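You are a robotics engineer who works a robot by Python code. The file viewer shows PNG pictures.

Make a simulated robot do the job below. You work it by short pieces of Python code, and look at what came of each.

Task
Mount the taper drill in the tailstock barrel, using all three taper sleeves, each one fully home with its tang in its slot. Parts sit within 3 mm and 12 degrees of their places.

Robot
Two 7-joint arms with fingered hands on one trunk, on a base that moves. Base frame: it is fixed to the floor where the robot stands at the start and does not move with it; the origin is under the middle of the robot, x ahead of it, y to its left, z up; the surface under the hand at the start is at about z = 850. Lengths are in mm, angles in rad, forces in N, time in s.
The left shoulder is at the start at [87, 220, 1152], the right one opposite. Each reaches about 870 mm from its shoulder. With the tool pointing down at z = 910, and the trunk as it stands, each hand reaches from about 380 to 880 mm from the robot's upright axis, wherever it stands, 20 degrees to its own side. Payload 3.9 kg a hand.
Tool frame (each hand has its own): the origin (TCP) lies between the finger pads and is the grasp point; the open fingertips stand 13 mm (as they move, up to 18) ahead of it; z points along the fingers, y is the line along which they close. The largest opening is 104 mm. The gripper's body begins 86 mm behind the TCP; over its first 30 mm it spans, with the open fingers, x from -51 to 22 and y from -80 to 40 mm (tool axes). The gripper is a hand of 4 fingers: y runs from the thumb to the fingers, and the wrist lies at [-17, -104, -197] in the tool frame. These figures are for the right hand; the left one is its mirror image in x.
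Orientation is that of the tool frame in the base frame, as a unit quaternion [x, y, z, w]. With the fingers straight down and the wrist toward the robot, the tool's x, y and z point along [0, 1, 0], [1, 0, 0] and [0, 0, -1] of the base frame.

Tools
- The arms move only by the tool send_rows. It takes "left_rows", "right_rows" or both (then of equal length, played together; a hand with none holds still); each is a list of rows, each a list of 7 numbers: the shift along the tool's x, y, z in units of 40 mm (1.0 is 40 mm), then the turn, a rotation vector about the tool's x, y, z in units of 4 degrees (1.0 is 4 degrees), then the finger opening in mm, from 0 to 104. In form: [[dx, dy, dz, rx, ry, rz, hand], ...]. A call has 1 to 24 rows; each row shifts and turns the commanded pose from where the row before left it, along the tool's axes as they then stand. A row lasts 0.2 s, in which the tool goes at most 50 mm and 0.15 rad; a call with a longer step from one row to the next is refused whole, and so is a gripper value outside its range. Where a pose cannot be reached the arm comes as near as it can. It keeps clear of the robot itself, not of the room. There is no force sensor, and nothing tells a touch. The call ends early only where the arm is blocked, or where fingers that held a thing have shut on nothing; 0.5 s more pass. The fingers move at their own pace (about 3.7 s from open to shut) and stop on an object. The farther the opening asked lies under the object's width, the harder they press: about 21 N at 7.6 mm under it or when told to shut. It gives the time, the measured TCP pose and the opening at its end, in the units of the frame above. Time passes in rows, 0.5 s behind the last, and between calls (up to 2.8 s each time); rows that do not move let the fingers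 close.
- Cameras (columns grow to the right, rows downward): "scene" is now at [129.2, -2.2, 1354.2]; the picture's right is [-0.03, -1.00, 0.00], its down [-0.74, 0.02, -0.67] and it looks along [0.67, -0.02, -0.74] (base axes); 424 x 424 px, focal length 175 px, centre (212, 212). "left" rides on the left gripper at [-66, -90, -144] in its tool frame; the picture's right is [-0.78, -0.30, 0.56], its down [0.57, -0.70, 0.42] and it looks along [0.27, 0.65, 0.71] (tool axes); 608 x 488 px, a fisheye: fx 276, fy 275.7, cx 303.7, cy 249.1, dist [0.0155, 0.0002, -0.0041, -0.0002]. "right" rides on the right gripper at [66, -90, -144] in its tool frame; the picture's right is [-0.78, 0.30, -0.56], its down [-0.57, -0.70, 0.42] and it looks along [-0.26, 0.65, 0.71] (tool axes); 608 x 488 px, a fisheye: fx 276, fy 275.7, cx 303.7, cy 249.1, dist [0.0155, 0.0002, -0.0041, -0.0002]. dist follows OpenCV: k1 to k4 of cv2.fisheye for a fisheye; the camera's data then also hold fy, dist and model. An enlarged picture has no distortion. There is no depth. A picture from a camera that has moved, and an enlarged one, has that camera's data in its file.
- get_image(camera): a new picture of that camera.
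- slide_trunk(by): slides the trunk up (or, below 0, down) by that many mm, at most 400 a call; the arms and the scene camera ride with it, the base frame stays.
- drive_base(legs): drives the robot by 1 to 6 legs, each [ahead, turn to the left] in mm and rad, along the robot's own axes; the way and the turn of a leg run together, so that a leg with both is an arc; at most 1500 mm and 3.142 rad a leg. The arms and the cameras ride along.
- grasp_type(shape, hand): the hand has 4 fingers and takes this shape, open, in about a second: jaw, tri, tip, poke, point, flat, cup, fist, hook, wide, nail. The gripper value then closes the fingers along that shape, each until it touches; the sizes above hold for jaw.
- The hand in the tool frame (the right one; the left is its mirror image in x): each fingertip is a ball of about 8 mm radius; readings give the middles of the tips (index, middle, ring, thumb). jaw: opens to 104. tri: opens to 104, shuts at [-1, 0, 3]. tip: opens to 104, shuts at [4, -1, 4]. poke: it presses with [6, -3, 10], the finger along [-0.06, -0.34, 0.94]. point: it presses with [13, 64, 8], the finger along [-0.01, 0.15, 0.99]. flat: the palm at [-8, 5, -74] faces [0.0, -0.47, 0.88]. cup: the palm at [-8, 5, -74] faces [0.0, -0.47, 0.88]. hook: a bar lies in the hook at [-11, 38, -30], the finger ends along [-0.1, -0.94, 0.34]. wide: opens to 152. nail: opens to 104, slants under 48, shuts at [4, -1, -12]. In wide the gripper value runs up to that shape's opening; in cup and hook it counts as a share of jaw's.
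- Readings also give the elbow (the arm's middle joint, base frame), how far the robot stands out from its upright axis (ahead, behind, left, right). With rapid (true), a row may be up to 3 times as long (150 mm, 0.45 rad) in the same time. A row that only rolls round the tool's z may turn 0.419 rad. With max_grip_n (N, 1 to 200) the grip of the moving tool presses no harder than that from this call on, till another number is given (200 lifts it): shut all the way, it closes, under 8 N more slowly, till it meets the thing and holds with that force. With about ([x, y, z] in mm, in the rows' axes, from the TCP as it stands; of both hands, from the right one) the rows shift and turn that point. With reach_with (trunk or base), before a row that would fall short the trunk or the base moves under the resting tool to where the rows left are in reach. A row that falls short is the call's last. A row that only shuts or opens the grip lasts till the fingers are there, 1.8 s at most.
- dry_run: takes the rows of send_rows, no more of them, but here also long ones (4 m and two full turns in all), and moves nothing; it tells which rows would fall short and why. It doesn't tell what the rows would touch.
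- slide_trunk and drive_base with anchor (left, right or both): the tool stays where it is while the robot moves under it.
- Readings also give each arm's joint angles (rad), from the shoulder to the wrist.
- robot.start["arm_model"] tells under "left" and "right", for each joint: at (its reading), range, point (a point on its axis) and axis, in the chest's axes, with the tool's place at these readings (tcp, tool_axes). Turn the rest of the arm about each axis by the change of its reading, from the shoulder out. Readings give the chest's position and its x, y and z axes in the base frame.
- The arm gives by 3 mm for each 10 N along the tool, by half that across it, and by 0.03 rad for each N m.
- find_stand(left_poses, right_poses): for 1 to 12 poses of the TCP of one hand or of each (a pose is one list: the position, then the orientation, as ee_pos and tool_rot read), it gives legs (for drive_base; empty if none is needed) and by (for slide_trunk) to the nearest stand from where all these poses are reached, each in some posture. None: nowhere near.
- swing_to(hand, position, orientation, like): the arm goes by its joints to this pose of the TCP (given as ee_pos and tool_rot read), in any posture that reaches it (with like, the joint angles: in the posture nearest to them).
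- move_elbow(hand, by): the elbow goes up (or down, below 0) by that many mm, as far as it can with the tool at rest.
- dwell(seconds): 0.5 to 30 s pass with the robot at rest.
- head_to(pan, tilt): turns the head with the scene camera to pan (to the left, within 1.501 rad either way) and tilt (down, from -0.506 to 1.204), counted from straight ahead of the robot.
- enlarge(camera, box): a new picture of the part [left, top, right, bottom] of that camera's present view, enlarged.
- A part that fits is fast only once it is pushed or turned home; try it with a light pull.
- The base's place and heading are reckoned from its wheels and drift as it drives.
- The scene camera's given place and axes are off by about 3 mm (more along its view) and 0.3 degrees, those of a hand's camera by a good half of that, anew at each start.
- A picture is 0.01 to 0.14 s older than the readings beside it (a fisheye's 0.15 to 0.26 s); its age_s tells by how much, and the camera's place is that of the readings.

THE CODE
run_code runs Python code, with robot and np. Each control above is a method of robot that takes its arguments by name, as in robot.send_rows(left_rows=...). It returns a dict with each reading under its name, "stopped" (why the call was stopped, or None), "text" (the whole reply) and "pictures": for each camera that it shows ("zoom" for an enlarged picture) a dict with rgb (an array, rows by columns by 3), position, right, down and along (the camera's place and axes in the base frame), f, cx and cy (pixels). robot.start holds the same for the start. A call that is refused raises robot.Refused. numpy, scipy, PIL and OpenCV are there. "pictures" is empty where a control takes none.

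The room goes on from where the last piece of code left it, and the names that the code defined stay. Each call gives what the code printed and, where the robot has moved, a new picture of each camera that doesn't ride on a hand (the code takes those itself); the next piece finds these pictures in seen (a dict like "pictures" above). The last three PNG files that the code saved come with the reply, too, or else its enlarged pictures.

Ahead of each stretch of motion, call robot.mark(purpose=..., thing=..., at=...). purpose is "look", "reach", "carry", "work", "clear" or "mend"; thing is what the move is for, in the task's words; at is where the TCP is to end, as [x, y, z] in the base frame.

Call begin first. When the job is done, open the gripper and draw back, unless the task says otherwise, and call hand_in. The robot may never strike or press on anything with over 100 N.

Request:
begin()

```text
The code runs in /workdir/runs/start0.
clock: 0.0
left_ee_pos: [560.0, 246.6, 1188.7]
left_tool_rot: [0.707, 0.707, 0.0, 0.0]
left_grip_width: 103.8
left_shape: jaw
left_fingertips: [[-11.1, 59.4, 3.3], [11.2, 59.9, 3.6], [35.0, 59.9, 0.2], [0.4, -60.1, 0.5]]
left_joint angles: [1.004, 0.939, -0.161, 1.995, 1.035, -2.011, 0.74]
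left_elbow: [302.4, 411.5, 1108.2]
right_ee_pos: [552.2, -153.8, 1228.0]
right_tool_rot: [0.708, 0.706, 0.001, 0.0]
right_grip_width: 103.8
right_shape: jaw
right_fingertips: [[11.2, 58.8, 3.6], [-11.8, 60.1, 3.8], [-34.6, 59.2, 0.0], [0.4, -60.2, 0.9]]
right_joint angles: [1.529, 1.218, -0.761, 1.983, 1.424, -1.731, 1.065]
right_elbow: [282.5, -420.9, 1239.8]
trunk travel left (down, up): [-596.0, 344.0]
robot x, y, heading: [4.6, -1.4, 0.006]
stands out: [637.0, 235.0, 492.0, 493.0]
chest position: [0.3, 1.7, 1142.6]
chest axes: [[1.0, 0.0, -0.0002], [0.0, 1.0, 0.0], [0.0002, 0.0, 1.0]]
head pan, tilt: [-0.028, 0.834]
at 0 s; pictures: scene
```

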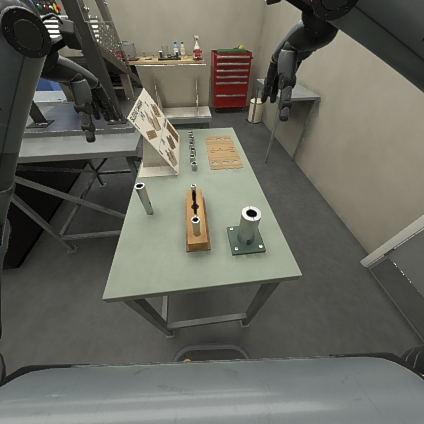

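```python
from PIL import Image
import cv2
print(robot.start.keys())
print(robot.start['arm_model'])
def sv(p,name):
    Image.fromarray(p['rgb']).save(name)
z1=robot.enlarge(camera='scene',box=[110,110,290,290])
print(z1['text'])
p=z1['pictures']['zoom']; print({k:v for k,v in p.items() if k!='rgb'}, p['rgb'].shape)
z2=robot.enlarge(camera='scene',box=[115,80,215,180])
z3=robot.enlarge(camera='scene',box=[160,175,240,255])
```

```text
dict_keys(['stopped', 'text', 'clock', 'left_ee_pos', 'left_tool_rot', 'left_grip_width', 'left_shape', 'left_fingertips', 'left_joint angles', 'left_elbow', 'right_ee_pos', 'right_tool_rot', 'right_grip_width', 'right_shape', 'right_fingertips', 'right_joint angles', 'right_elbow', 'trunk travel left (down, up)', 'robot x, y, heading', 'stands out', 'chest position', 'chest axes', 'head pan, tilt', 'pictures', 'arm_model'])
{'left': {'at': [1.00287, 0.93864, -0.16127, 1.99526, 1.03515, -2.0101, 0.73915], 'range': [[-1.15192, 2.96706], [-0.40143, 2.56563], [-2.56563, 2.56563], [0.03491, 2.51327], [-2.86234, 2.86234], [-2.00713, 2.00713], [-3.00197, 3.00197]], 'point': [[69.8, 153.5, 0.1], [87.1, 220.2, 9.2], [145.8, 280.7, -11.3], [301.0, 411.3, -38.1], [357.3, 359.4, 45.2], [454.9, 263.6, 242.1], [488.0, 263.6, 198.2]], 'axis': [[0.0001, -0.9553, -0.2955], [0.5377, -0.2492, 0.8055], [-0.6769, -0.6972, 0.2362], [0.4098, -0.6235, -0.6658], [-0.2785, 0.6096, -0.7422], [-0.5378, -0.7392, -0.4053], [-0.6018, -0.0001, 0.7987]], 'slides': [False, False, False, False, False, False, False], 'tcp': [559.4, 246.8, 45.6], 'tool_axes': [[-0.0003, 1.0, -0.0001], [1.0, 0.0003, -0.0001], [-0.0001, -0.0001, -1.0]]}, 'right': {'at': [1.52961, 1.21894, -0.76096, 1.98234, 1.42367, -1.73137, 1.06483], 'range': [[-1.15192, 2.96706], [-0.40143, 2.56563], [-2.56563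, 2.56563], [0.03491, 2.51327], [-2.86234, 2.86234], [-2.00713, 2.00713], [-3.00197, 3.00197]], 'point': [[69.8, -153.6, 0.1], [90.3, -217.3, 18.9], [142.9, -283.8, 37.2], [282.8, -420.9, 96.2], [337.5, -340.5, 153.9], [446.9, -170.4, 282.7], [480.0, -170.4, 238.8]], 'axis': [[-0.0001, -0.9553, 0.2955], [-0.0411, -0.2953, -0.9545], [0.6062, -0.7668, 0.2111], [-0.5469, -0.2091, 0.8107], [0.2868, 0.8629, 0.4161], [0.6979, -0.4857, 0.5263], [0.602, -0.0003, -0.7985]], 'slides': [False, False, False, False, False, False, False], 'tcp': [551.4, -153.6, 86.2], 'tool_axes': [[0.0012, 1.0, 0.0005], [1.0, -0.0012, 0.0003], [0.0003, 0.0005, -1.0]]}}
2.36 times; it has an f, cx and cy of its own
{'position': array([ 129.2,   -2.2, 1354.2]), 'right': array([-0.0282, -0.9996,  0.    ]), 'down': array([-0.7405,  0.0209, -0.6717]), 'along': array([ 0.6714, -0.0189, -0.7408]), 'f': 411.3, 'cx': 240.3, 'cy': 240.3, 'age_s': 0.027} (424, 424, 3)
at 0 s; pictures: 002_zoom.png, 003_zoom.png, 004_zoom.png
```

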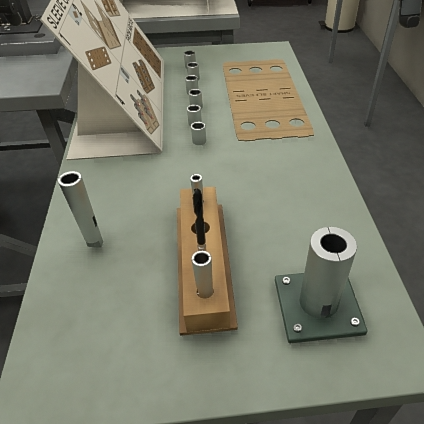

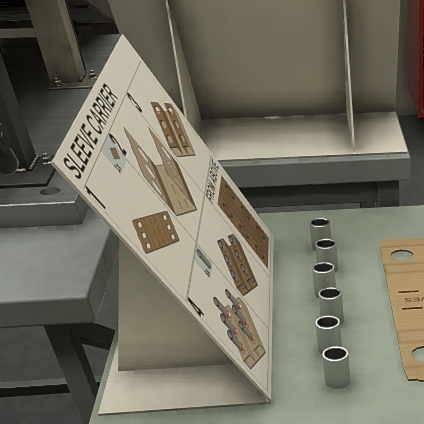

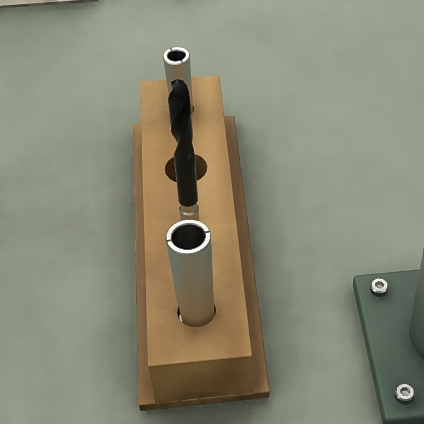

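```python
def zoom(cam,box,name=None,scale=2):
    z=robot.enlarge(camera=cam,box=box)
    p=z['pictures']['zoom']
    if name:
        im=Image.fromarray(p['rgb']); im=im.resize((im.width*scale,im.height*scale),Image.BICUBIC); im.save(name)
    return p
pA=zoom('scene',[120,174,168,222],'a.png')
pB=zoom('scene',[218,198,278,258],'b.png')
pC=zoom('scene',[166,180,226,240],'c.png')
for p in (pA,pB,pC): print({k:v for k,v in p.items() if k!='rgb'}, p['rgb'].shape)
```

```text
{'position': array([ 129.2,   -2.2, 1354.2]), 'right': array([-0.0282, -0.9996,  0.    ]), 'down': array([-0.7405,  0.0209, -0.6717]), 'along': array([ 0.6714, -0.0189, -0.7408]), 'f': 1542.3, 'cx': 812.7, 'cy': 335.7, 'age_s': 0.027} (424, 424, 3)
{'position': array([ 129.2,   -2.2, 1354.2]), 'right': array([-0.0282, -0.9996,  0.    ]), 'down': array([-0.7405,  0.0209, -0.6717]), 'along': array([ 0.6714, -0.0189, -0.7408]), 'f': 1233.8, 'cx': -42.4, 'cy': 98.9, 'age_s': 0.027} (424, 424, 3)
{'position': array([ 129.2,   -2.2, 1354.2]), 'right': array([-0.0282, -0.9996,  0.    ]), 'down': array([-0.7405,  0.0209, -0.6717]), 'along': array([ 0.6714, -0.0189, -0.7408]), 'f': 1233.8, 'cx': 325.1, 'cy': 226.1, 'age_s': 0.027} (424, 424, 3)
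at 0 s; pictures: a.png, b.png, c.png
```

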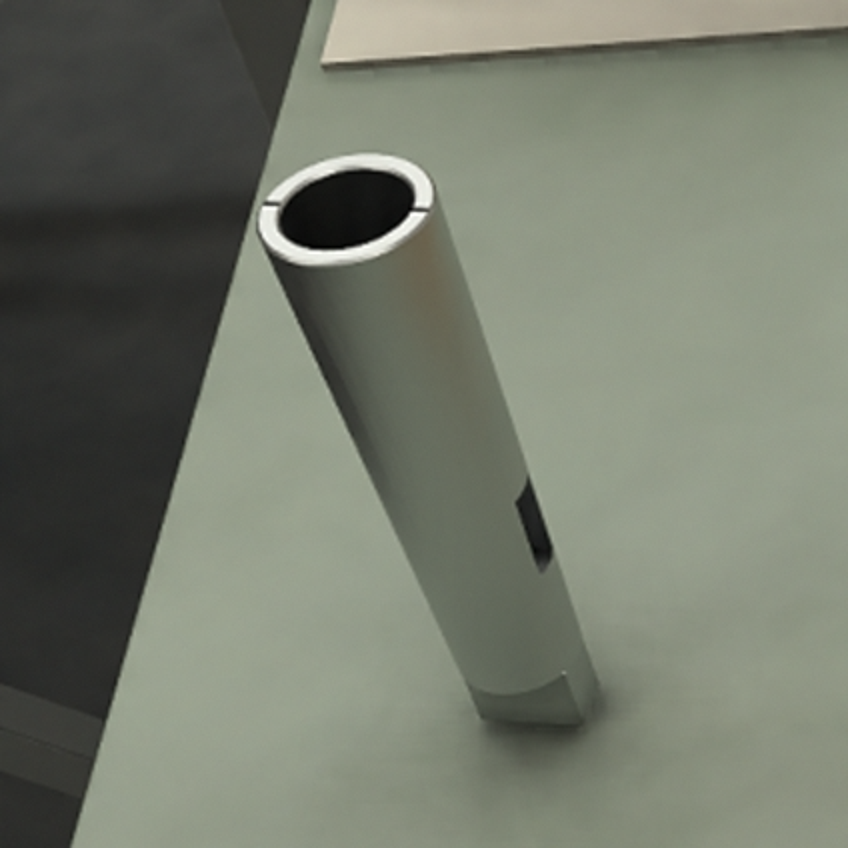

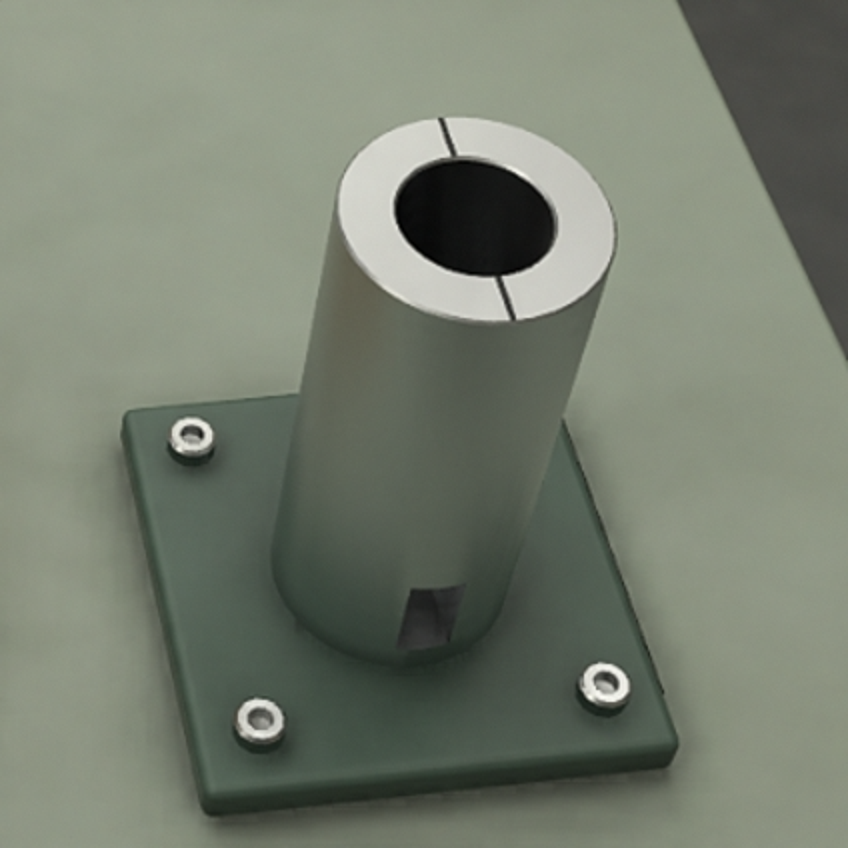

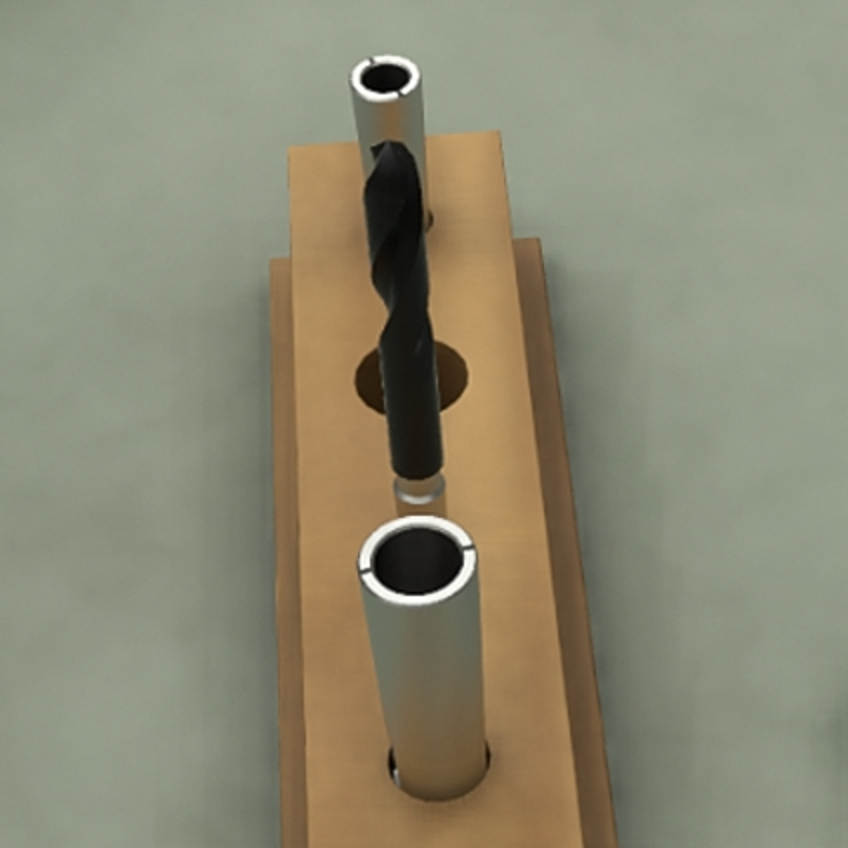

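```python
L0=robot.get_image(camera='left')['pictures']['left']
R0=robot.get_image(camera='right')['pictures']['right']
for p in (L0,R0): print({k:v for k,v in p.items() if k!='rgb'}, p['rgb'].shape)
def svs(p,name,scale=2):
    im=Image.fromarray(p['rgb']); im=im.resize((int(im.width*scale),int(im.height*scale)),Image.BICUBIC); im.save(name)
svs(L0,'a.png');svs(R0,'b.png')
```

```text
{'position': array([ 469.2,  180.6, 1331.4]), 'right': array([-0.2957, -0.7758, -0.5575]), 'down': array([-0.701 ,  0.5726, -0.425 ]), 'along': array([ 0.6489,  0.2651, -0.7131]), 'f': 276.0, 'cx': 303.7, 'cy': 249.1, 'fy': 275.7, 'dist': array([ 0.0155,  0.0002, -0.0041, -0.0002]), 'model': 'fisheye', 'age_s': 0.163} (488, 608, 3)
{'position': array([ 460.1,  -88.4, 1372.9]), 'right': array([ 0.2965, -0.7765,  0.556 ]), 'down': array([-0.7015, -0.5721, -0.425 ]), 'along': array([ 0.6481, -0.264 , -0.7143]), 'f': 276.0, 'cx': 303.7, 'cy': 249.1, 'fy': 275.7, 'dist': array([ 0.0155,  0.0002, -0.0041, -0.0002]), 'model': 'fisheye', 'age_s': 0.215} (488, 608, 3)
at 0 s; pictures: a.png, b.png
```

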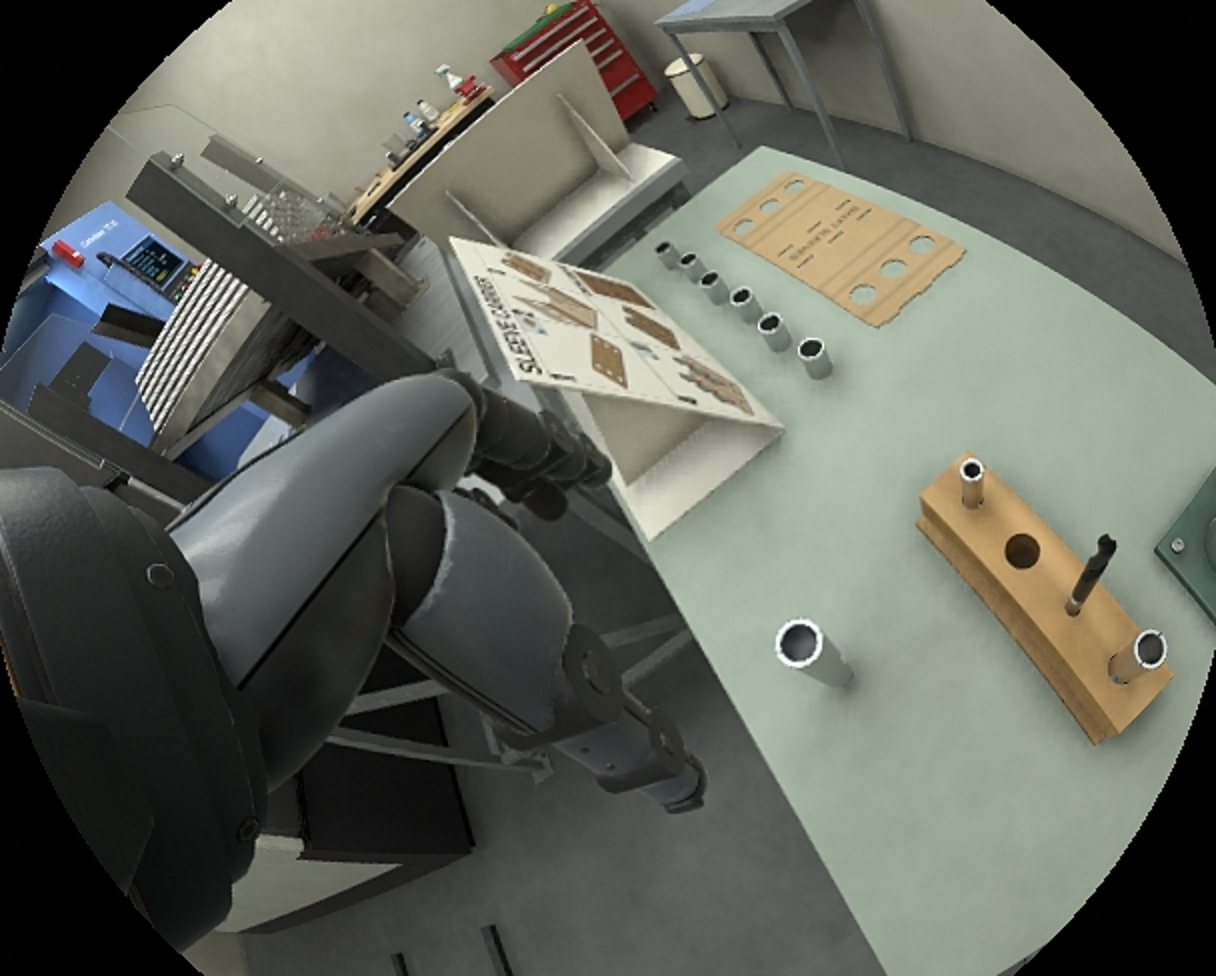

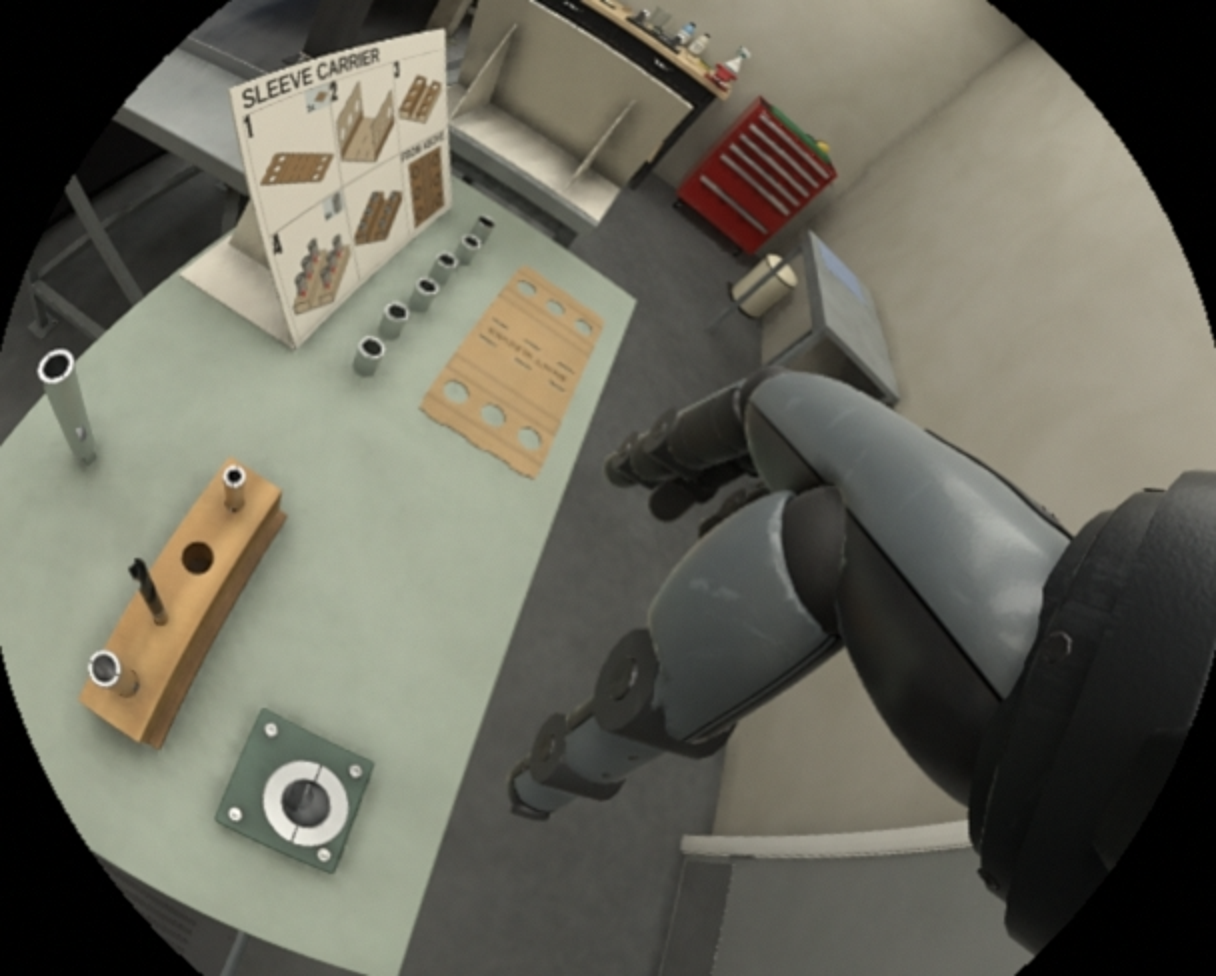

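```python
pBr=zoom('right',[102,345,202,445],'a.png')
pRr=zoom('right',[20,220,180,380],'b.png')
pRl=zoom('left',[445,220,605,380],'c.png')
for p in (pBr,pRr,pRl): print({k:v for k,v in p.items() if k!='rgb'}, p['rgb'].shape)
```

```text
{'position': array([ 460.1,  -88.4, 1372.9]), 'right': array([ 0.2965, -0.7765,  0.556 ]), 'down': array([-0.7015, -0.5721, -0.425 ]), 'along': array([ 0.6481, -0.264 , -0.7143]), 'f': 828.1, 'cx': 940.6, 'cy': -310.5, 'age_s': 0.215} (608, 608, 3)
{'position': array([ 460.1,  -88.4, 1372.9]), 'right': array([ 0.2965, -0.7765,  0.556 ]), 'down': array([-0.7015, -0.5721, -0.425 ]), 'along': array([ 0.6481, -0.264 , -0.7143]), 'f': 436.4, 'cx': 817.9, 'cy': 151.3, 'age_s': 0.215} (608, 608, 3)
{'position': array([ 469.2,  180.6, 1331.4]), 'right': array([-0.2957, -0.7758, -0.5575]), 'down': array([-0.701 ,  0.5726, -0.425 ]), 'along': array([ 0.6489,  0.2651, -0.7131]), 'f': 261.4, 'cx': 47.3, 'cy': 47.3, 'age_s': 0.163} (608, 608, 3)
at 0 s; pictures: a.png, b.png, c.png
```

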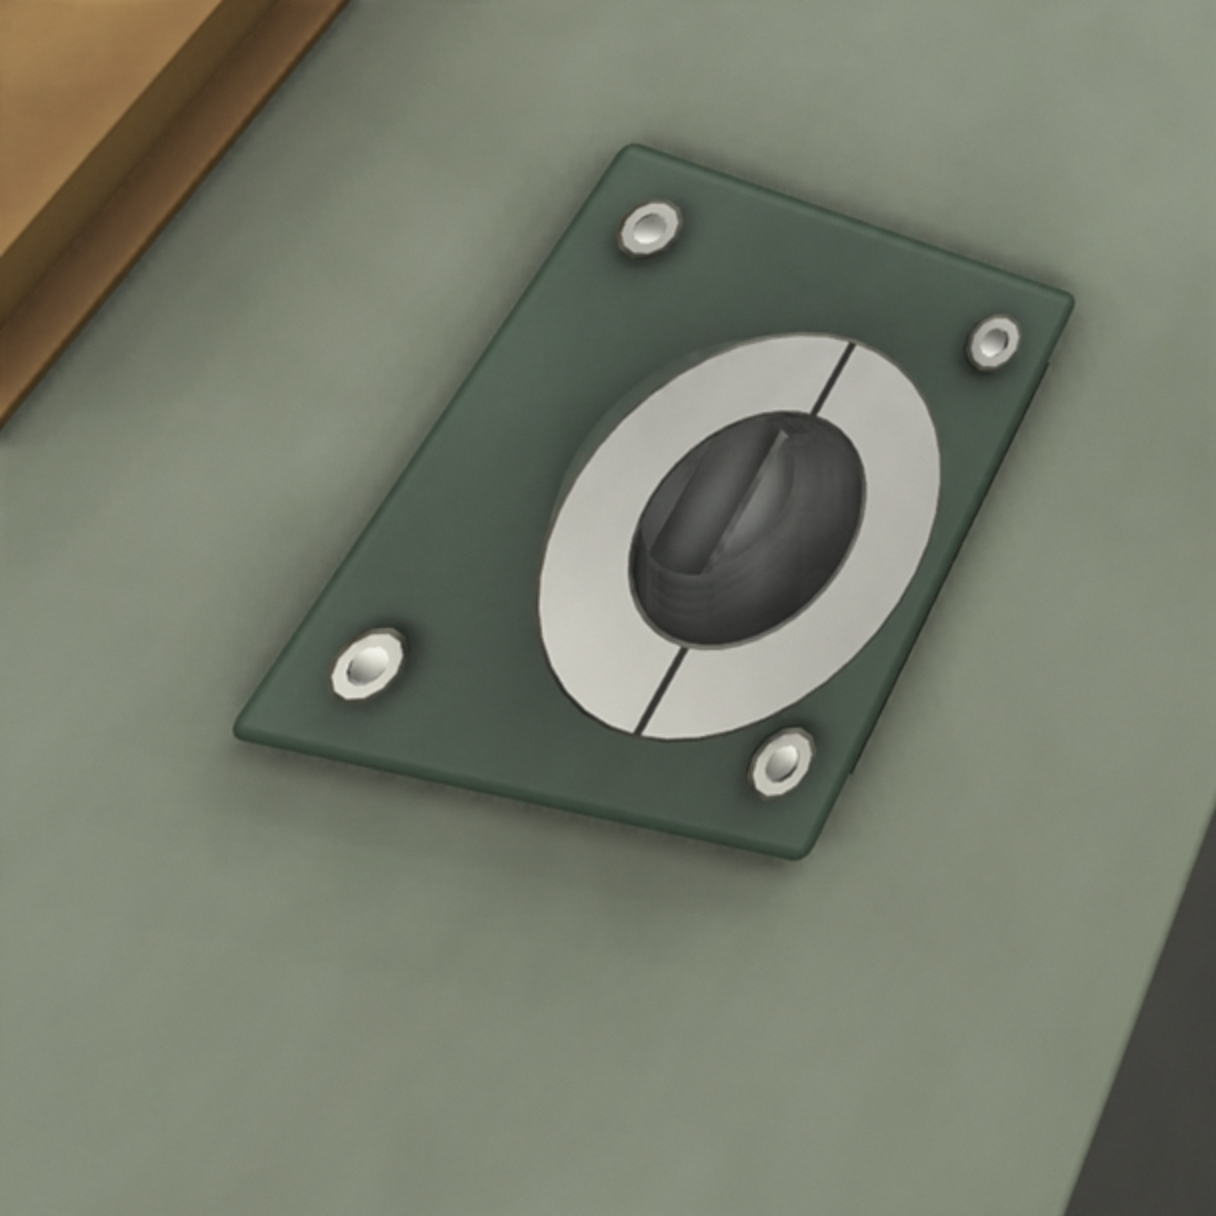

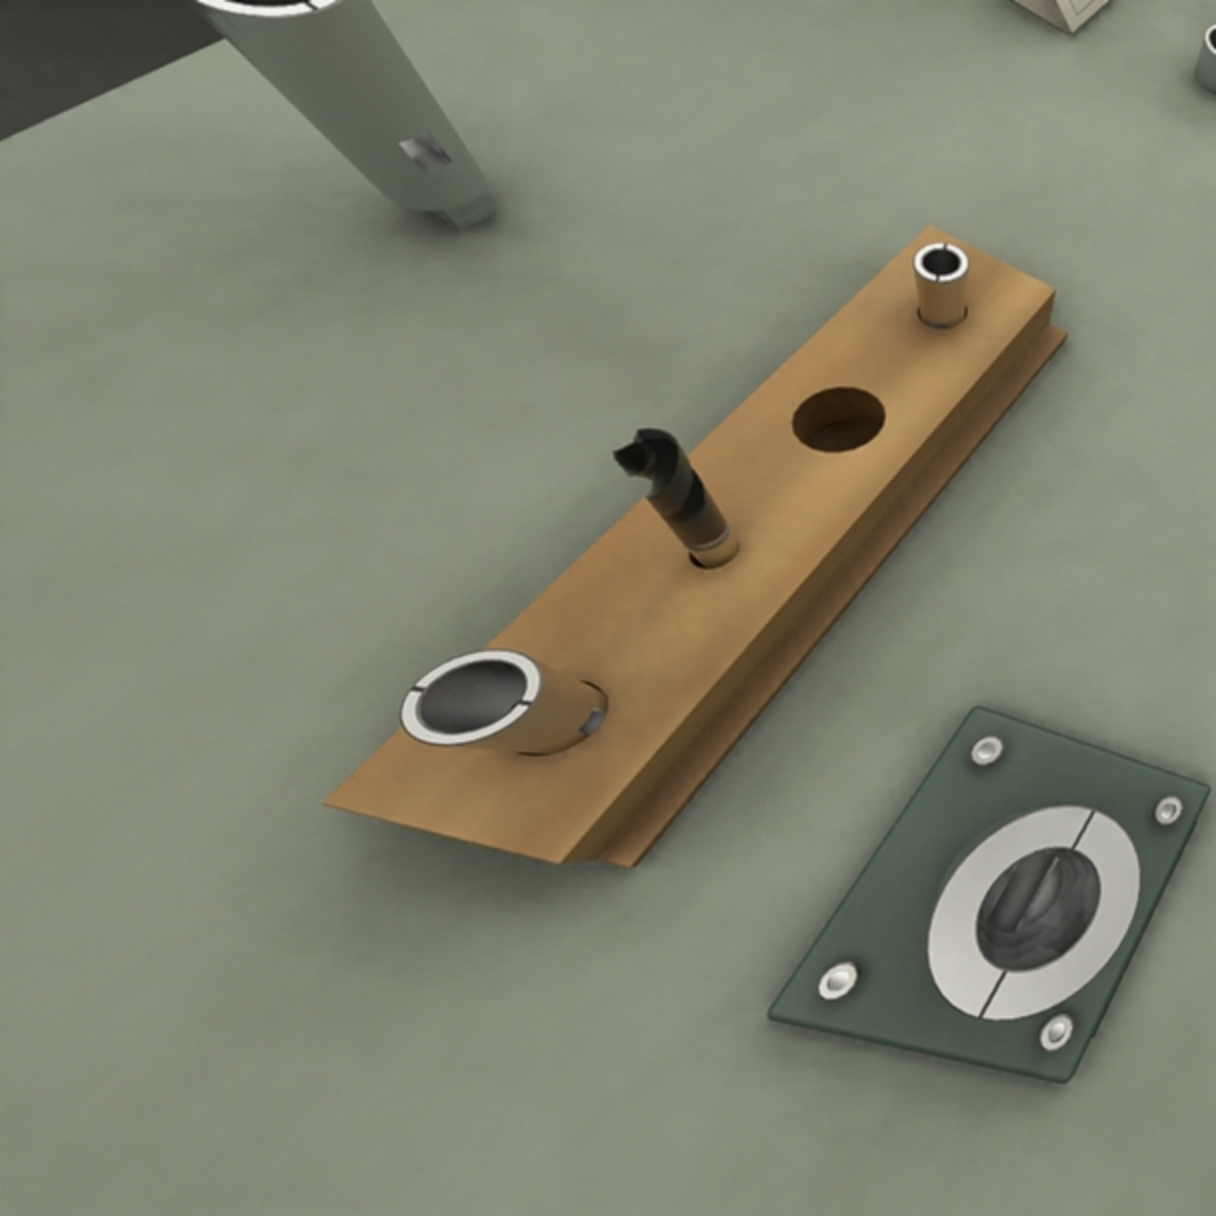

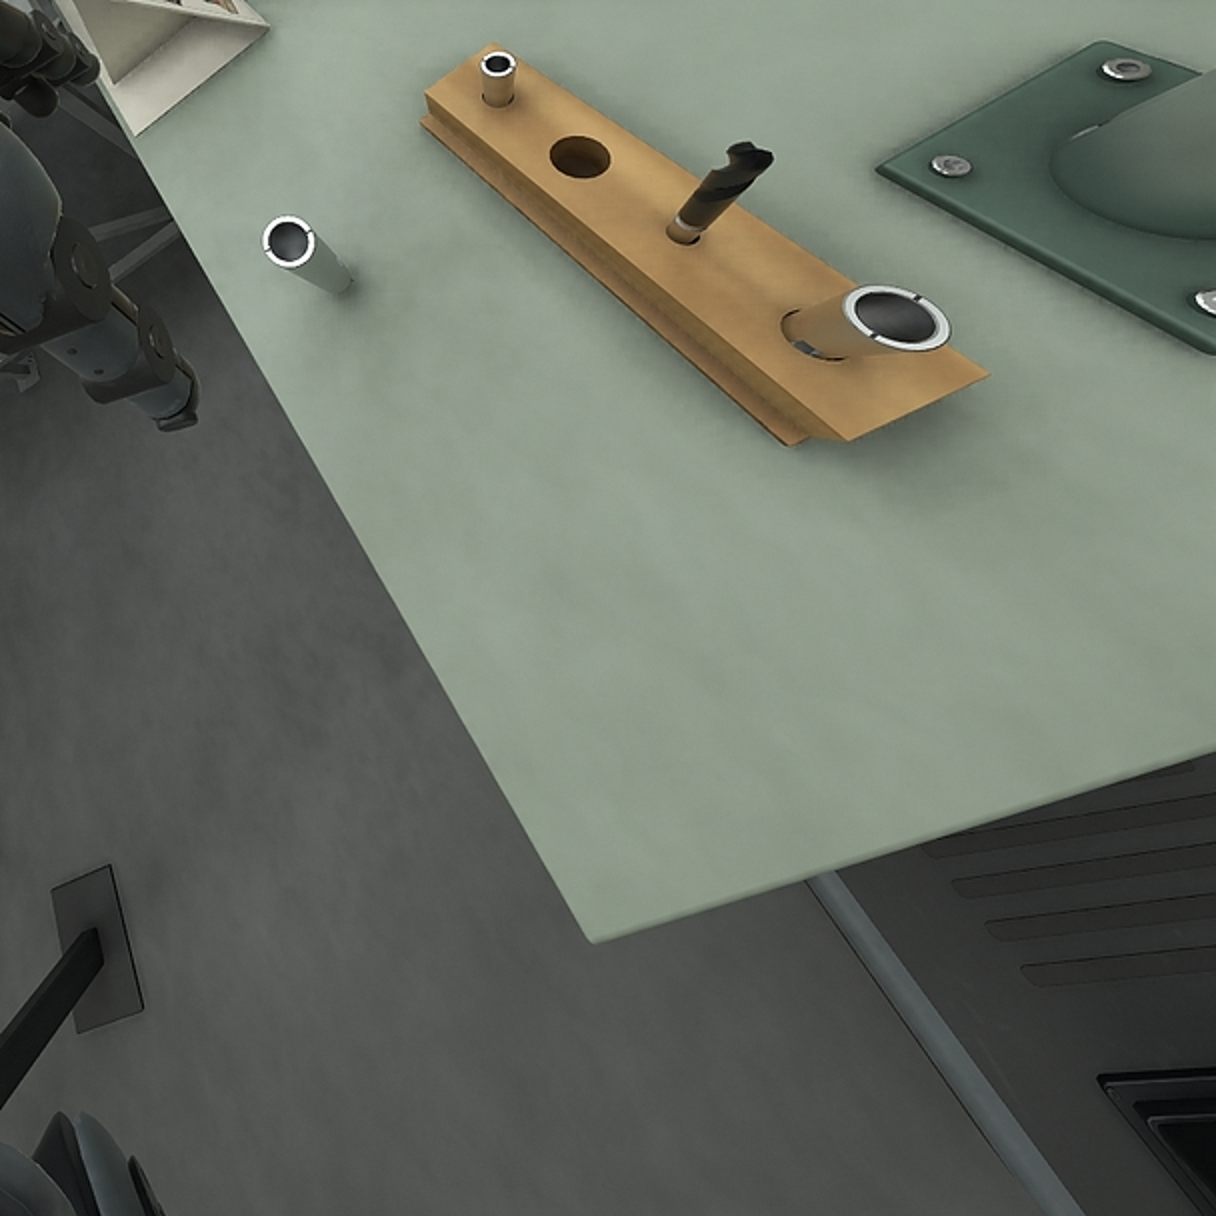

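```python
from scipy.spatial.transform import Rotation as Rot
from scipy.optimize import least_squares
from scipy import ndimage as ndi
def camR(p): return np.array([p['right'],p['down'],p['along']],float)
def ray(p,u,v):
    x=(u-p['cx'])/p['f']; y=(v-p['cy'])/p.get('fy',p['f'])
    if p.get('model')=='fisheye':
        td=np.hypot(x,y); th=td; k=p['dist']
        for i in range(20): th=td/(1+k[0]*th**2+k[1]*th**4+k[2]*th**6+k[3]*th**8)
        d=np.array([x/td*np.sin(th),y/td*np.sin(th),np.cos(th)])
    else:
        d=np.array([x,y,1.]); d/=np.linalg.norm(d)
    return np.array(p['position'],float), camR(p).T@d
def proj(p,X):
    X=np.asarray(X,float); c=(X-np.array(p['position']))@camR(p).T
    if p.get('model')=='fisheye':
        r=np.hypot(c[...,0],c[...,1]); th=np.arctan2(r,c[...,2]); k=p['dist']
        td=th*(1+k[0]*th**2+k[1]*th**4+k[2]*th**6+k[3]*th**8)
        return np.stack([p['cx']+p['f']*td*c[...,0]/r,p['cy']+p['fy']*td*c[...,1]/r],-1)
    return np.stack([p['cx']+p['f']*c[...,0]/c[...,2],p['cy']+p['f']*c[...,1]/c[...,2]],-1)
def tri(*rs):
    A=np.zeros((3,3));b=np.zeros(3)
    for o,d in rs:
        M=np.eye(3)-np.outer(d,d);A+=M;b+=M@o
    X=np.linalg.solve(A,b)
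    return X.round(1),[round(float(np.linalg.norm(np.cross(X-o,d))),1) for o,d in rs]
def onz(p,u,v,z):
    o,d=ray(p,u,v); return o+d*(z-o[2])/d[2]
def r2(p,u,v): return ray(p,u/2,v/2)
print('barrel',tri(r2(pB,476,217),r2(pBr,749,527)))
print('barrel line far',tri(r2(pB,441,119),r2(pBr,853,343)),'near',tri(r2(pB,514,320),r2(pBr,638,734)))
print('screw FL',tri(r2(pB,191,434),r2(pBr,650,228),r2(pRl,952,164)))
print('screw NL',tri(r2(pB,260,718),r2(pBr,368,665)))
print('screw NR',tri(r2(pB,605,682),r2(pBr,783,763)))
print('big',tri(r2(pA,347,208),r2(pRl,289,241),r2(R0,57,366)))
print('mid',tri(r2(pC,417,560),r2(pRl,896,317),r2(pRr,472,696)))
print('small',tri(r2(pC,385,77),r2(pRl,498,64),r2(pRr,941,262)))
print('drill',tri(r2(pC,390,143),r2(pRl,755,150),r2(pRr,640,443)))
print('hole',tri(r2(pC,411,377),r2(pRl,580,156),r2(pRr,839,419)))
print('rack corner',tri(r2(pC,289,147),r2(pRl,425,93),r2(pRr,929,226)))
print('rack corner',tri(r2(pC,499,131),r2(pRl,494,42),r2(pRr,1055,291)))
print('tang corner',tri(r2(pA,583,726),r2(pRr,462,229)))
```

```text
barrel (array([ 449.1, -122.8,  992. ]), [1.2, 1.2])
barrel line far (array([ 476.6, -120.7,  991.4]), [1.2, 1.2]) near (array([ 422.3, -125.3,  992.7]), [1.5, 1.5])
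screw FL (array([488.1, -79.2, 866.9]), [2.2, 2.9, 2.7])
screw NL (array([406.6, -86.9, 875.2]), [1.1, 1.1])
screw NR (array([ 413.8, -165.5,  874.8]), [1.6, 1.6])
big (array([581.5, 223.8, 989.9]), [2.5, 1.8, 1.1])
mid (array([446.9,  37.5, 970.3]), [2.4, 2.6, 2.4])
small (array([626.9,  53.5, 949.1]), [1.9, 1.6, 1.0])
drill (array([ 510.4,   41.6, 1025.9]), [2.5, 2.4, 2.0])
hole (array([566.8,  48.1, 900.1]), [2.0, 1.9, 1.7])
rack corner (array([658.3,  86.2, 898.9]), [2.4, 2.2, 0.7])
rack corner (array([663.9,  26.7, 898.5]), [1.8, 1.8, 1.4])
tang corner (array([571.2, 209.9, 857. ]), [1.2, 1.2])
at 0 s; pictures: none, as the robot has not moved
```

```python
def zoom_at(cam,X,half_mm,full=None,name=None,scale=2,minpx=None):
    if full is None: full=robot.get_image(camera=cam)['pictures'][cam]
    uv=proj(full,X); dist=np.linalg.norm(np.array(X)-full['position'])
    h=max(half_mm/dist*full['f'],minpx or 8)
    H,W=full['rgb'].shape[:2]
    box=[int(max(0,round(uv[0]-h))),int(max(0,round(uv[1]-h))),int(min(W,round(uv[0]+h))),int(min(H,round(uv[1]+h)))]
    return zoom(cam,box,name,scale)
def samp(p,P,gray=True):
    uv=proj(p,P)-0.5
    im=p['rgb'].astype(float)
    if gray: return ndi.map_coordinates(im.mean(2),[uv[...,1],uv[...,0]],order=1,mode='nearest')
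    return np.stack([ndi.map_coordinates(im[...,c],[uv[...,1],uv[...,0]],order=1,mode='constant') for c in range(3)],-1)
def rect(p,C,half,n=400):
    s=np.linspace(half,-half,n)
    Xg,Yg=np.meshgrid(s,s,indexing='ij')
    P=np.stack([C[0]+Xg,C[1]+Yg,np.full_like(Xg,C[2])],-1)
    return samp(p,P,False).astype(np.uint8)
S0=robot.get_image(camera='scene')['pictures']['scene']
F0={'scene':S0,'left':L0,'right':R0}
objs={'barrel':([449.1,-122.8,992],35),'big':([581.5,223.8,990],22),'mid':([446.9,37.5,970],18),'small':([626.9,53.5,950],14)}
Z0={}
rowsI=[]
for k,(C,h) in objs.items():
    r=[]
    for cam in F0:
        if k=='barrel' and cam=='left': r.append(np.zeros((300,300,3),np.uint8)); continue
        try:
            Z0[k,cam]=zoom_at(cam,C,h*2,F0[cam])
            r.append(rect(Z0[k,cam],C,h,300))
        except Exception as e:
            print(k,cam,e); r.append(np.zeros((300,300,3),np.uint8))
    rowsI.append(np.hstack(r))
Image.fromarray(np.vstack(rowsI)).save('a.png')
```

```text
at 0 s; pictures: a.png
```

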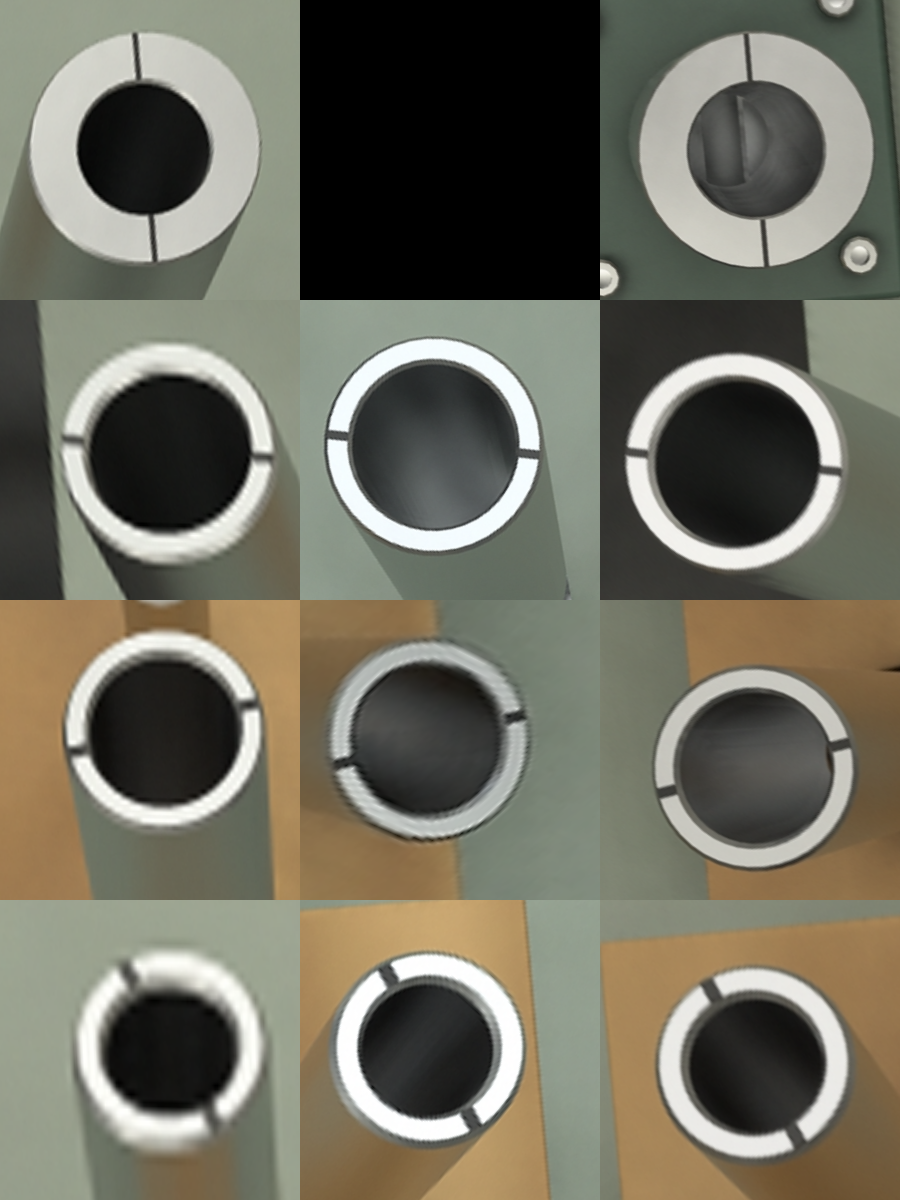

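```python
def ringfit(p,C,rin,rout,search=4,angs=None,fit_scale=True,w=(1,1)):
    a=np.radians(np.arange(0,360,3) if angs is None else np.asarray(angs))
    D=np.stack([np.cos(a),np.sin(a),0*a],-1)
    g=ndi.gaussian_filter(p['rgb'].astype(float).mean(2),0.7)
    def s(P):
        uv=proj(p,P)-0.5
        return ndi.map_coordinates(g,[uv[...,1],uv[...,0]],order=1,mode='nearest')
    def score(q,e=0.35):
        c=np.array([q[0],q[1],C[2]]); k=q[2] if fit_scale else 1
        return -(w[0]*(s(c+D*(rin*k+e))-s(c+D*(rin*k-e)))+w[1]*(s(c+D*(rout*k-e))-s(c+D*(rout*k+e)))).mean()
    best=min(((score([C[0]+dx,C[1]+dy,1],0.8),dx,dy) for dx in np.arange(-search,search+.1,0.5) for dy in np.arange(-search,search+.1,0.5)))
    from scipy.optimize import minimize
    x0=np.array([C[0]+best[1],C[1]+best[2],1])
    r=minimize(score,x0,method='Nelder-Mead',options=dict(initial_simplex=np.vstack([x0,x0+np.diag([.4,.4,.01])]),xatol=1e-3,fatol=1e-3))
    c=np.array([r.x[0],r.x[1],C[2]])
    aa=np.radians(np.arange(0,180,0.25)); DD=np.stack([np.cos(aa),np.sin(aa),0*aa],-1)
    prof=sum(s(c+sg*DD*rr*r.x[2]) for sg in(1,-1) for rr in np.linspace(rin+.25*(rout-rin),rout-.25*(rout-rin),5))
    prof=ndi.gaussian_filter1d(prof,4,mode='wrap')
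    return c,r.x[2],np.degrees(aa[prof.argmin()]),-r.fun
RAD={'barrel':(16.1,27),'big':(12.5,15.6),'mid':(9.5,11.8),'small':(6.7,8.7)}
OBS=[]  # (cam, key of pose, picture meta, feature, uv)
def meta(p): return {k:v for k,v in p.items() if k!='rgb'}
for (k,cam),p in Z0.items():
    c,sc,an,q=ringfit(p,objs[k][0],*RAD[k])
    print(k,cam,c.round(2),round(sc,3),an,round(q))
    OBS.append((cam,cam+'0',meta(p),k,proj(p,c)))
# other landmarks
print('short1',tri(r2(L0,814,349),r2(R0,371,348),ray(S0,194.2,163.5)))
print('short6',tri(r2(L0,664,247),r2(R0,486,221),ray(S0,190.5,132.5)))
print('sign top near',tri(r2(L0,516,380),r2(R0,230,88),ray(S0,127.3,118.5)))
print('table far right',tri(r2(L0,762,146),r2(R0,636,299),ray(S0,233,127.5)))
def Ryaw(psi):
    a=np.radians(psi); return np.array([[-np.sin(a),np.cos(a),0],[np.cos(a),np.sin(a),0],[0,0,-1.]]).T
CMD={h:[np.array(robot.start[h+'_ee_pos'],float),Rot.from_quat(robot.start[h+'_tool_rot']).as_matrix()] for h in('left','right')}
def mkrows(h,poses,start=None):
    p,R=start or CMD[h]; rows=[]
    for (p2,R2,g) in poses:
        d=R.T@(np.array(p2,float)-p)/40; rv=np.degrees(Rot.from_matrix(R.T@R2).as_rotvec())/4
        rows.append([*map(float,d),*map(float,rv),float(g)]); p,R=np.array(p2,float),R2
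    return rows
seq=[([581,224,988],0),([581,224,1150],0),([515,50,1200],-40),([449,-123,1150],-80),([449,-123,1012],-80),([449,-123,1080],-80),([447,37,1060],10),([447,37,970],10),([447,37,1100],10),([449,-123,1140],-90),([449,-123,1030],-90),([449,-123,1090],-90),([627,53,1060],-50),([627,53,950],-50),([627,53,1150],-50),([449,-123,1140],-74),([449,-123,1050],-74),([510,42,1100],-40),([510,42,1000],-40),([510,42,1150],-40),([449,-123,1210],-80)]
print(robot.dry_run(left_rows=mkrows('left',[(p,Ryaw(a),60) for p,a in seq]))['text'])
```

```text
barrel scene [ 449.66 -121.59  992.  ] 0.99 5.0 134
barrel right [ 449.08 -124.28  992.  ] 1.012 5.0 172
big scene [581.55 221.21 990.  ] 0.991 84.75 155
big left [582.21 226.19 990.  ] 1.002 84.5 290
big right [579.76 226.21 990.  ] 1.015 84.75 243
mid scene [449.46  35.85 970.  ] 0.992 105.25 226
mid left [448.14  40.17 970.  ] 0.992 105.00000000000001 130
mid right [444.74  36.98 970.  ] 1.01 105.00000000000001 211
small scene [627.31  51.67 950.  ] 0.989 30.25 168
small left [627.14  55.43 950.  ] 0.997 28.75 276
small right [625.67  53.16 950.  ] 1.012 29.75 265
short1 (array([869.1,  64. , 888.7]), [0.7, 1.2, 1.4])
short6 (array([1218.9,  101.5,  888.8]), [0.3, 3.0, 3.3])
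sign top near (array([ 819.8,  290.9, 1114.2]), [1.6, 2.8, 4.3])
table far right (array([1382.1, -180.8,  848.4]), [2.3, 4.8, 3.8])
every row is in reach
left fingertips at the last pose, as now bent (base frame): [[447.0, -183.0, 1207.0], [470.0, -180.0, 1206.0], [494.0, -176.0, 1210.0], [438.0, -64.0, 1209.0]]
at 0 s; pictures: scene
```

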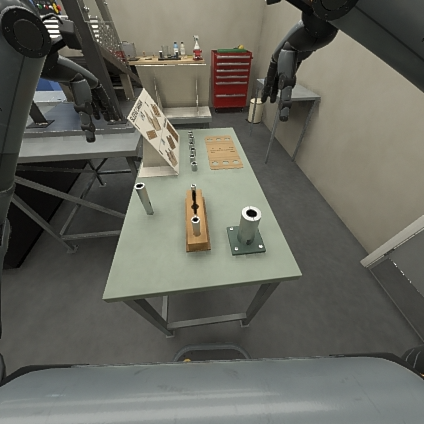

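```python
shortsL=[(814,349),(771,324),(741,295),(708,278),(688,260),(664,247)]
LM={}
ims=[]
for i,(u,v) in enumerate(shortsL):
    LM['s%d'%i]=onz(L0,u/2,v/2,889)
LM['hole']=np.array([566.8,48.1,900.])
LM['FL']=np.array([486.5,-79.5,873]);LM['NL']=np.array([406.6,-86.9,873]);LM['NR']=np.array([413.8,-165.5,873]);LM['FR']=np.array([493,-159,873.])
for k in ['s0','s2','s5','hole','FL','NL','NR']:
    r=[]
    for cam in F0:
        if cam=='left' and k in('NL','NR'): r.append(np.zeros((170,170,3),np.uint8)); continue
        Z0[k,cam]=zoom_at(cam,LM[k],40,F0[cam])
        r.append(rect(Z0[k,cam],LM[k],25 if k[0] in 'sh' else 12.5,170))
    ims.append(np.vstack(r))
Image.fromarray(np.hstack(ims)).save('a.png')
```

```text
at 0 s; pictures: a.png
```

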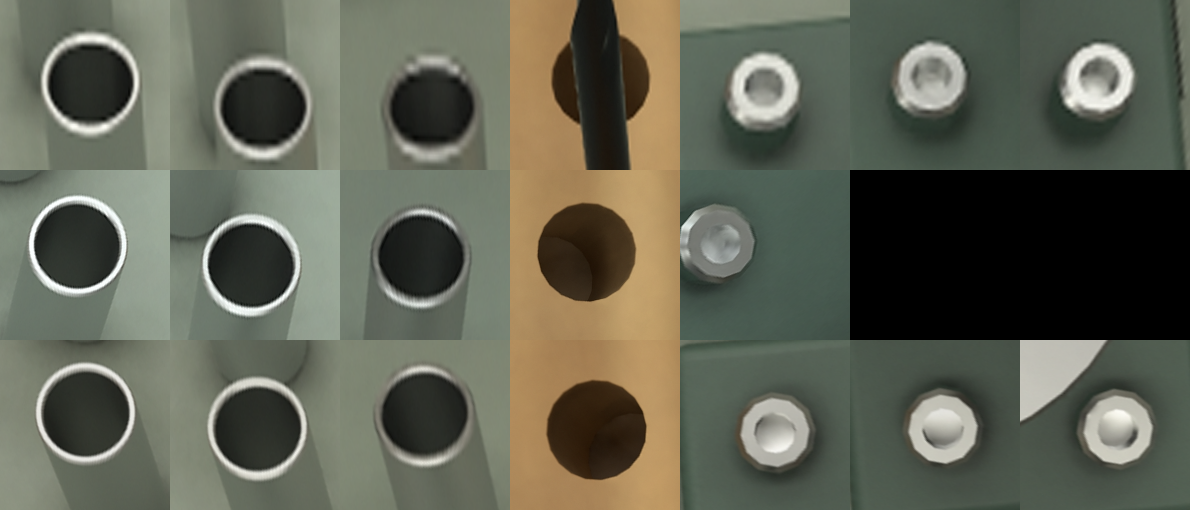

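```python
RAD.update({k:(12.7,14.3) for k in LM if k[0]=='s'}); RAD.update({k:(3.0,5.0) for k in('FL','NL','NR','FR')}); RAD['hole']=(14.6,20)
for k in ['s0','s2','s5','hole','FL','NL','NR']:
    for cam in F0:
        if (k,cam) not in Z0: continue
        p=Z0[k,cam]
        if (k,cam)==('FL','left'):
            c=LM[k]+np.array([(84.5-73.5),(84.5-40),0])*25/169; sc=1
        else:
            c,sc,an,q=ringfit(p,LM[k],*RAD[k],search=8 if k[0]=='s' else 4,w=(1,0) if k=='hole' else (1,1))
        print(k,cam,(c-LM[k]).round(2),round(sc,3))
        OBS.append((cam,cam+'0',meta(p),k,proj(p,c)))
for k in objs: LM[k]=np.array(objs[k][0],float)
CAL={c:np.zeros(6) for c in F0}
def corr(p,cam,e=None):
    e=CAL[cam] if e is None else e
    q=dict(p); R=camR(p)
    q['position']=np.array(p['position'])+R.T@e[:3]
    R2=Rot.from_rotvec(e[3:]*1e-3).as_matrix().T@R
    q['right'],q['down'],q['along']=R2
    return q
ZPRI={'big':990,'mid':970,'small':950,'hole':900}
def BA(verbose=True):
    cams=list(CAL); keys=sorted({o[1] for o in OBS}); feats=sorted({o[3] for o in OBS})
    x0=np.concatenate([np.concatenate([CAL[c] for c in cams]),np.zeros(6*len(keys)),np.concatenate([LM[f] for f in feats]),[0]])
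    def unpack(x):
        return ({c:x[6*i:6*i+6] for i,c in enumerate(cams)},{k:x[18+6*i:24+6*i] for i,k in enumerate(keys)},{f:x[18+6*len(keys)+3*i:21+6*len(keys)+3*i] for i,f in enumerate(feats)})
    def res(x):
        C,K,P=unpack(x); r=[]
        for cam,key,p,f,uv in OBS:
            o,d=ray(corr(p,cam,C[cam]+K[key]),*uv); v=P[f]-o
            r+=list(np.cross(v,d)/np.linalg.norm(v)/0.0004)
        for c in cams:
            s=(np.array([2.5,2.5,4.5,4,4,4]) if c=='scene' else np.array([1.5,1.5,2.7,2.5,2.5,2.5])); r+=list(C[c]/s)
        for k in keys: r+=list(K[k]/np.array([.25,.25,.25,.6,.6,.6]))
        for f,z in ZPRI.items():
            if f in P: r.append((P[f][2]-z-x[-1])/0.7)
        r.append(x[-1]/2.)
        return np.array(r)
    s=least_squares(res,x0); C,K,P=unpack(s.x)
    cov=np.linalg.inv(s.jac.T@s.jac); sd=unpack(np.sqrt(np.diag(cov)))
    if verbose:
        print('cost',2*s.cost,'obs rms',np.sqrt((s.fun[:3*len(OBS)]**2).sum()/2/len(OBS)),'dz',s.x[-1])
        for c in C: print(c,C[c].round(2),sd[0][c].round(1))
        for k in K: print(k,K[k].round(2))
        for f in P: print(f,P[f].round(2),sd[2][f].round(2))
    CAL.update(C); LM.update(P); return K
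K=BA()
```

```text
s0 scene [ 0.66 -1.6   0.  ] 1.003
s0 left [2.95 2.19 0.  ] 1.013
s0 right [ 3.64 -0.14  0.  ] 1.023
s2 scene [-6.73 -2.38  0.  ] 0.995
s2 left [-2.82  1.11  0.  ] 1.009
s2 right [-0.74 -0.68  0.  ] 1.021
s5 scene [-7.08 -2.1   0.  ] 0.983
s5 left [-0.86  1.19  0.  ] 0.996
s5 right [2.75 0.08 0.  ] 1.009
hole scene [ 1.5  -1.71  0.  ] 0.991
hole left [0.81 2.48 0.  ] 0.995
hole right [-1.53 -0.46  0.  ] 1.006
FL scene [-0.34  0.07  0.  ] 0.986
FL left [1.63 6.58 0.  ] 1
FL right [-1.12 -1.44  0.  ] 0.999
NL scene [1.28 0.5  0.  ] 0.985
NL right [-0.63 -1.16  0.  ] 1.001
NR scene [1.11 0.76 0.  ] 0.983
NR right [-0.73 -1.96  0.  ] 0.996
cost 9.723040623309231 obs rms 0.11113236236771093 dz 0.39047166159828356
scene [-0.08  1.94 -6.62  1.33 -0.6   2.08] [1.3 1.3 2.  1.8 1.8 1.9]
left [ 0.42 -1.12 -2.37 -0.78  1.11 -2.55] [1.2 1.1 1.5 1.8 1.9 1.7]
right [-1.2  -0.76  3.23 -0.7   0.2   1.24] [1.2 1.1 1.5 1.7 1.9 1.7]
left0 [ 0.01 -0.03 -0.02 -0.04  0.06 -0.15]
right0 [-0.03 -0.02  0.03 -0.04  0.01  0.07]
scene0 [-0.    0.02 -0.02  0.03 -0.01  0.05]
FL [487.77 -80.14 867.54] [1.55 1.36 2.01]
NL [407.89 -87.18 867.6 ] [1.55 1.37 2.03]
NR [ 414.91 -167.01  867.56] [1.57 1.54 2.06]
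barrel [ 451.21 -123.67  987.82] [1.46 1.34 1.64]
big [581.44 224.12 990.61] [1.59 1.41 1.66]
hole [567.11  47.46 900.19] [1.59 1.25 1.84]
mid [447.23  36.84 970.36] [1.44 1.17 1.63]
s0 [872.79  64.28 888.05] [2.6  1.44 2.21]
s2 [1012.98   76.61  887.81] [3.4  1.58 2.44]
s5 [1222.43  101.02  887.51] [5.01 1.83 2.87]
small [626.92  52.63 950.46] [1.67 1.23 1.72]
at 0 s; pictures: none, as the robot has not moved
```

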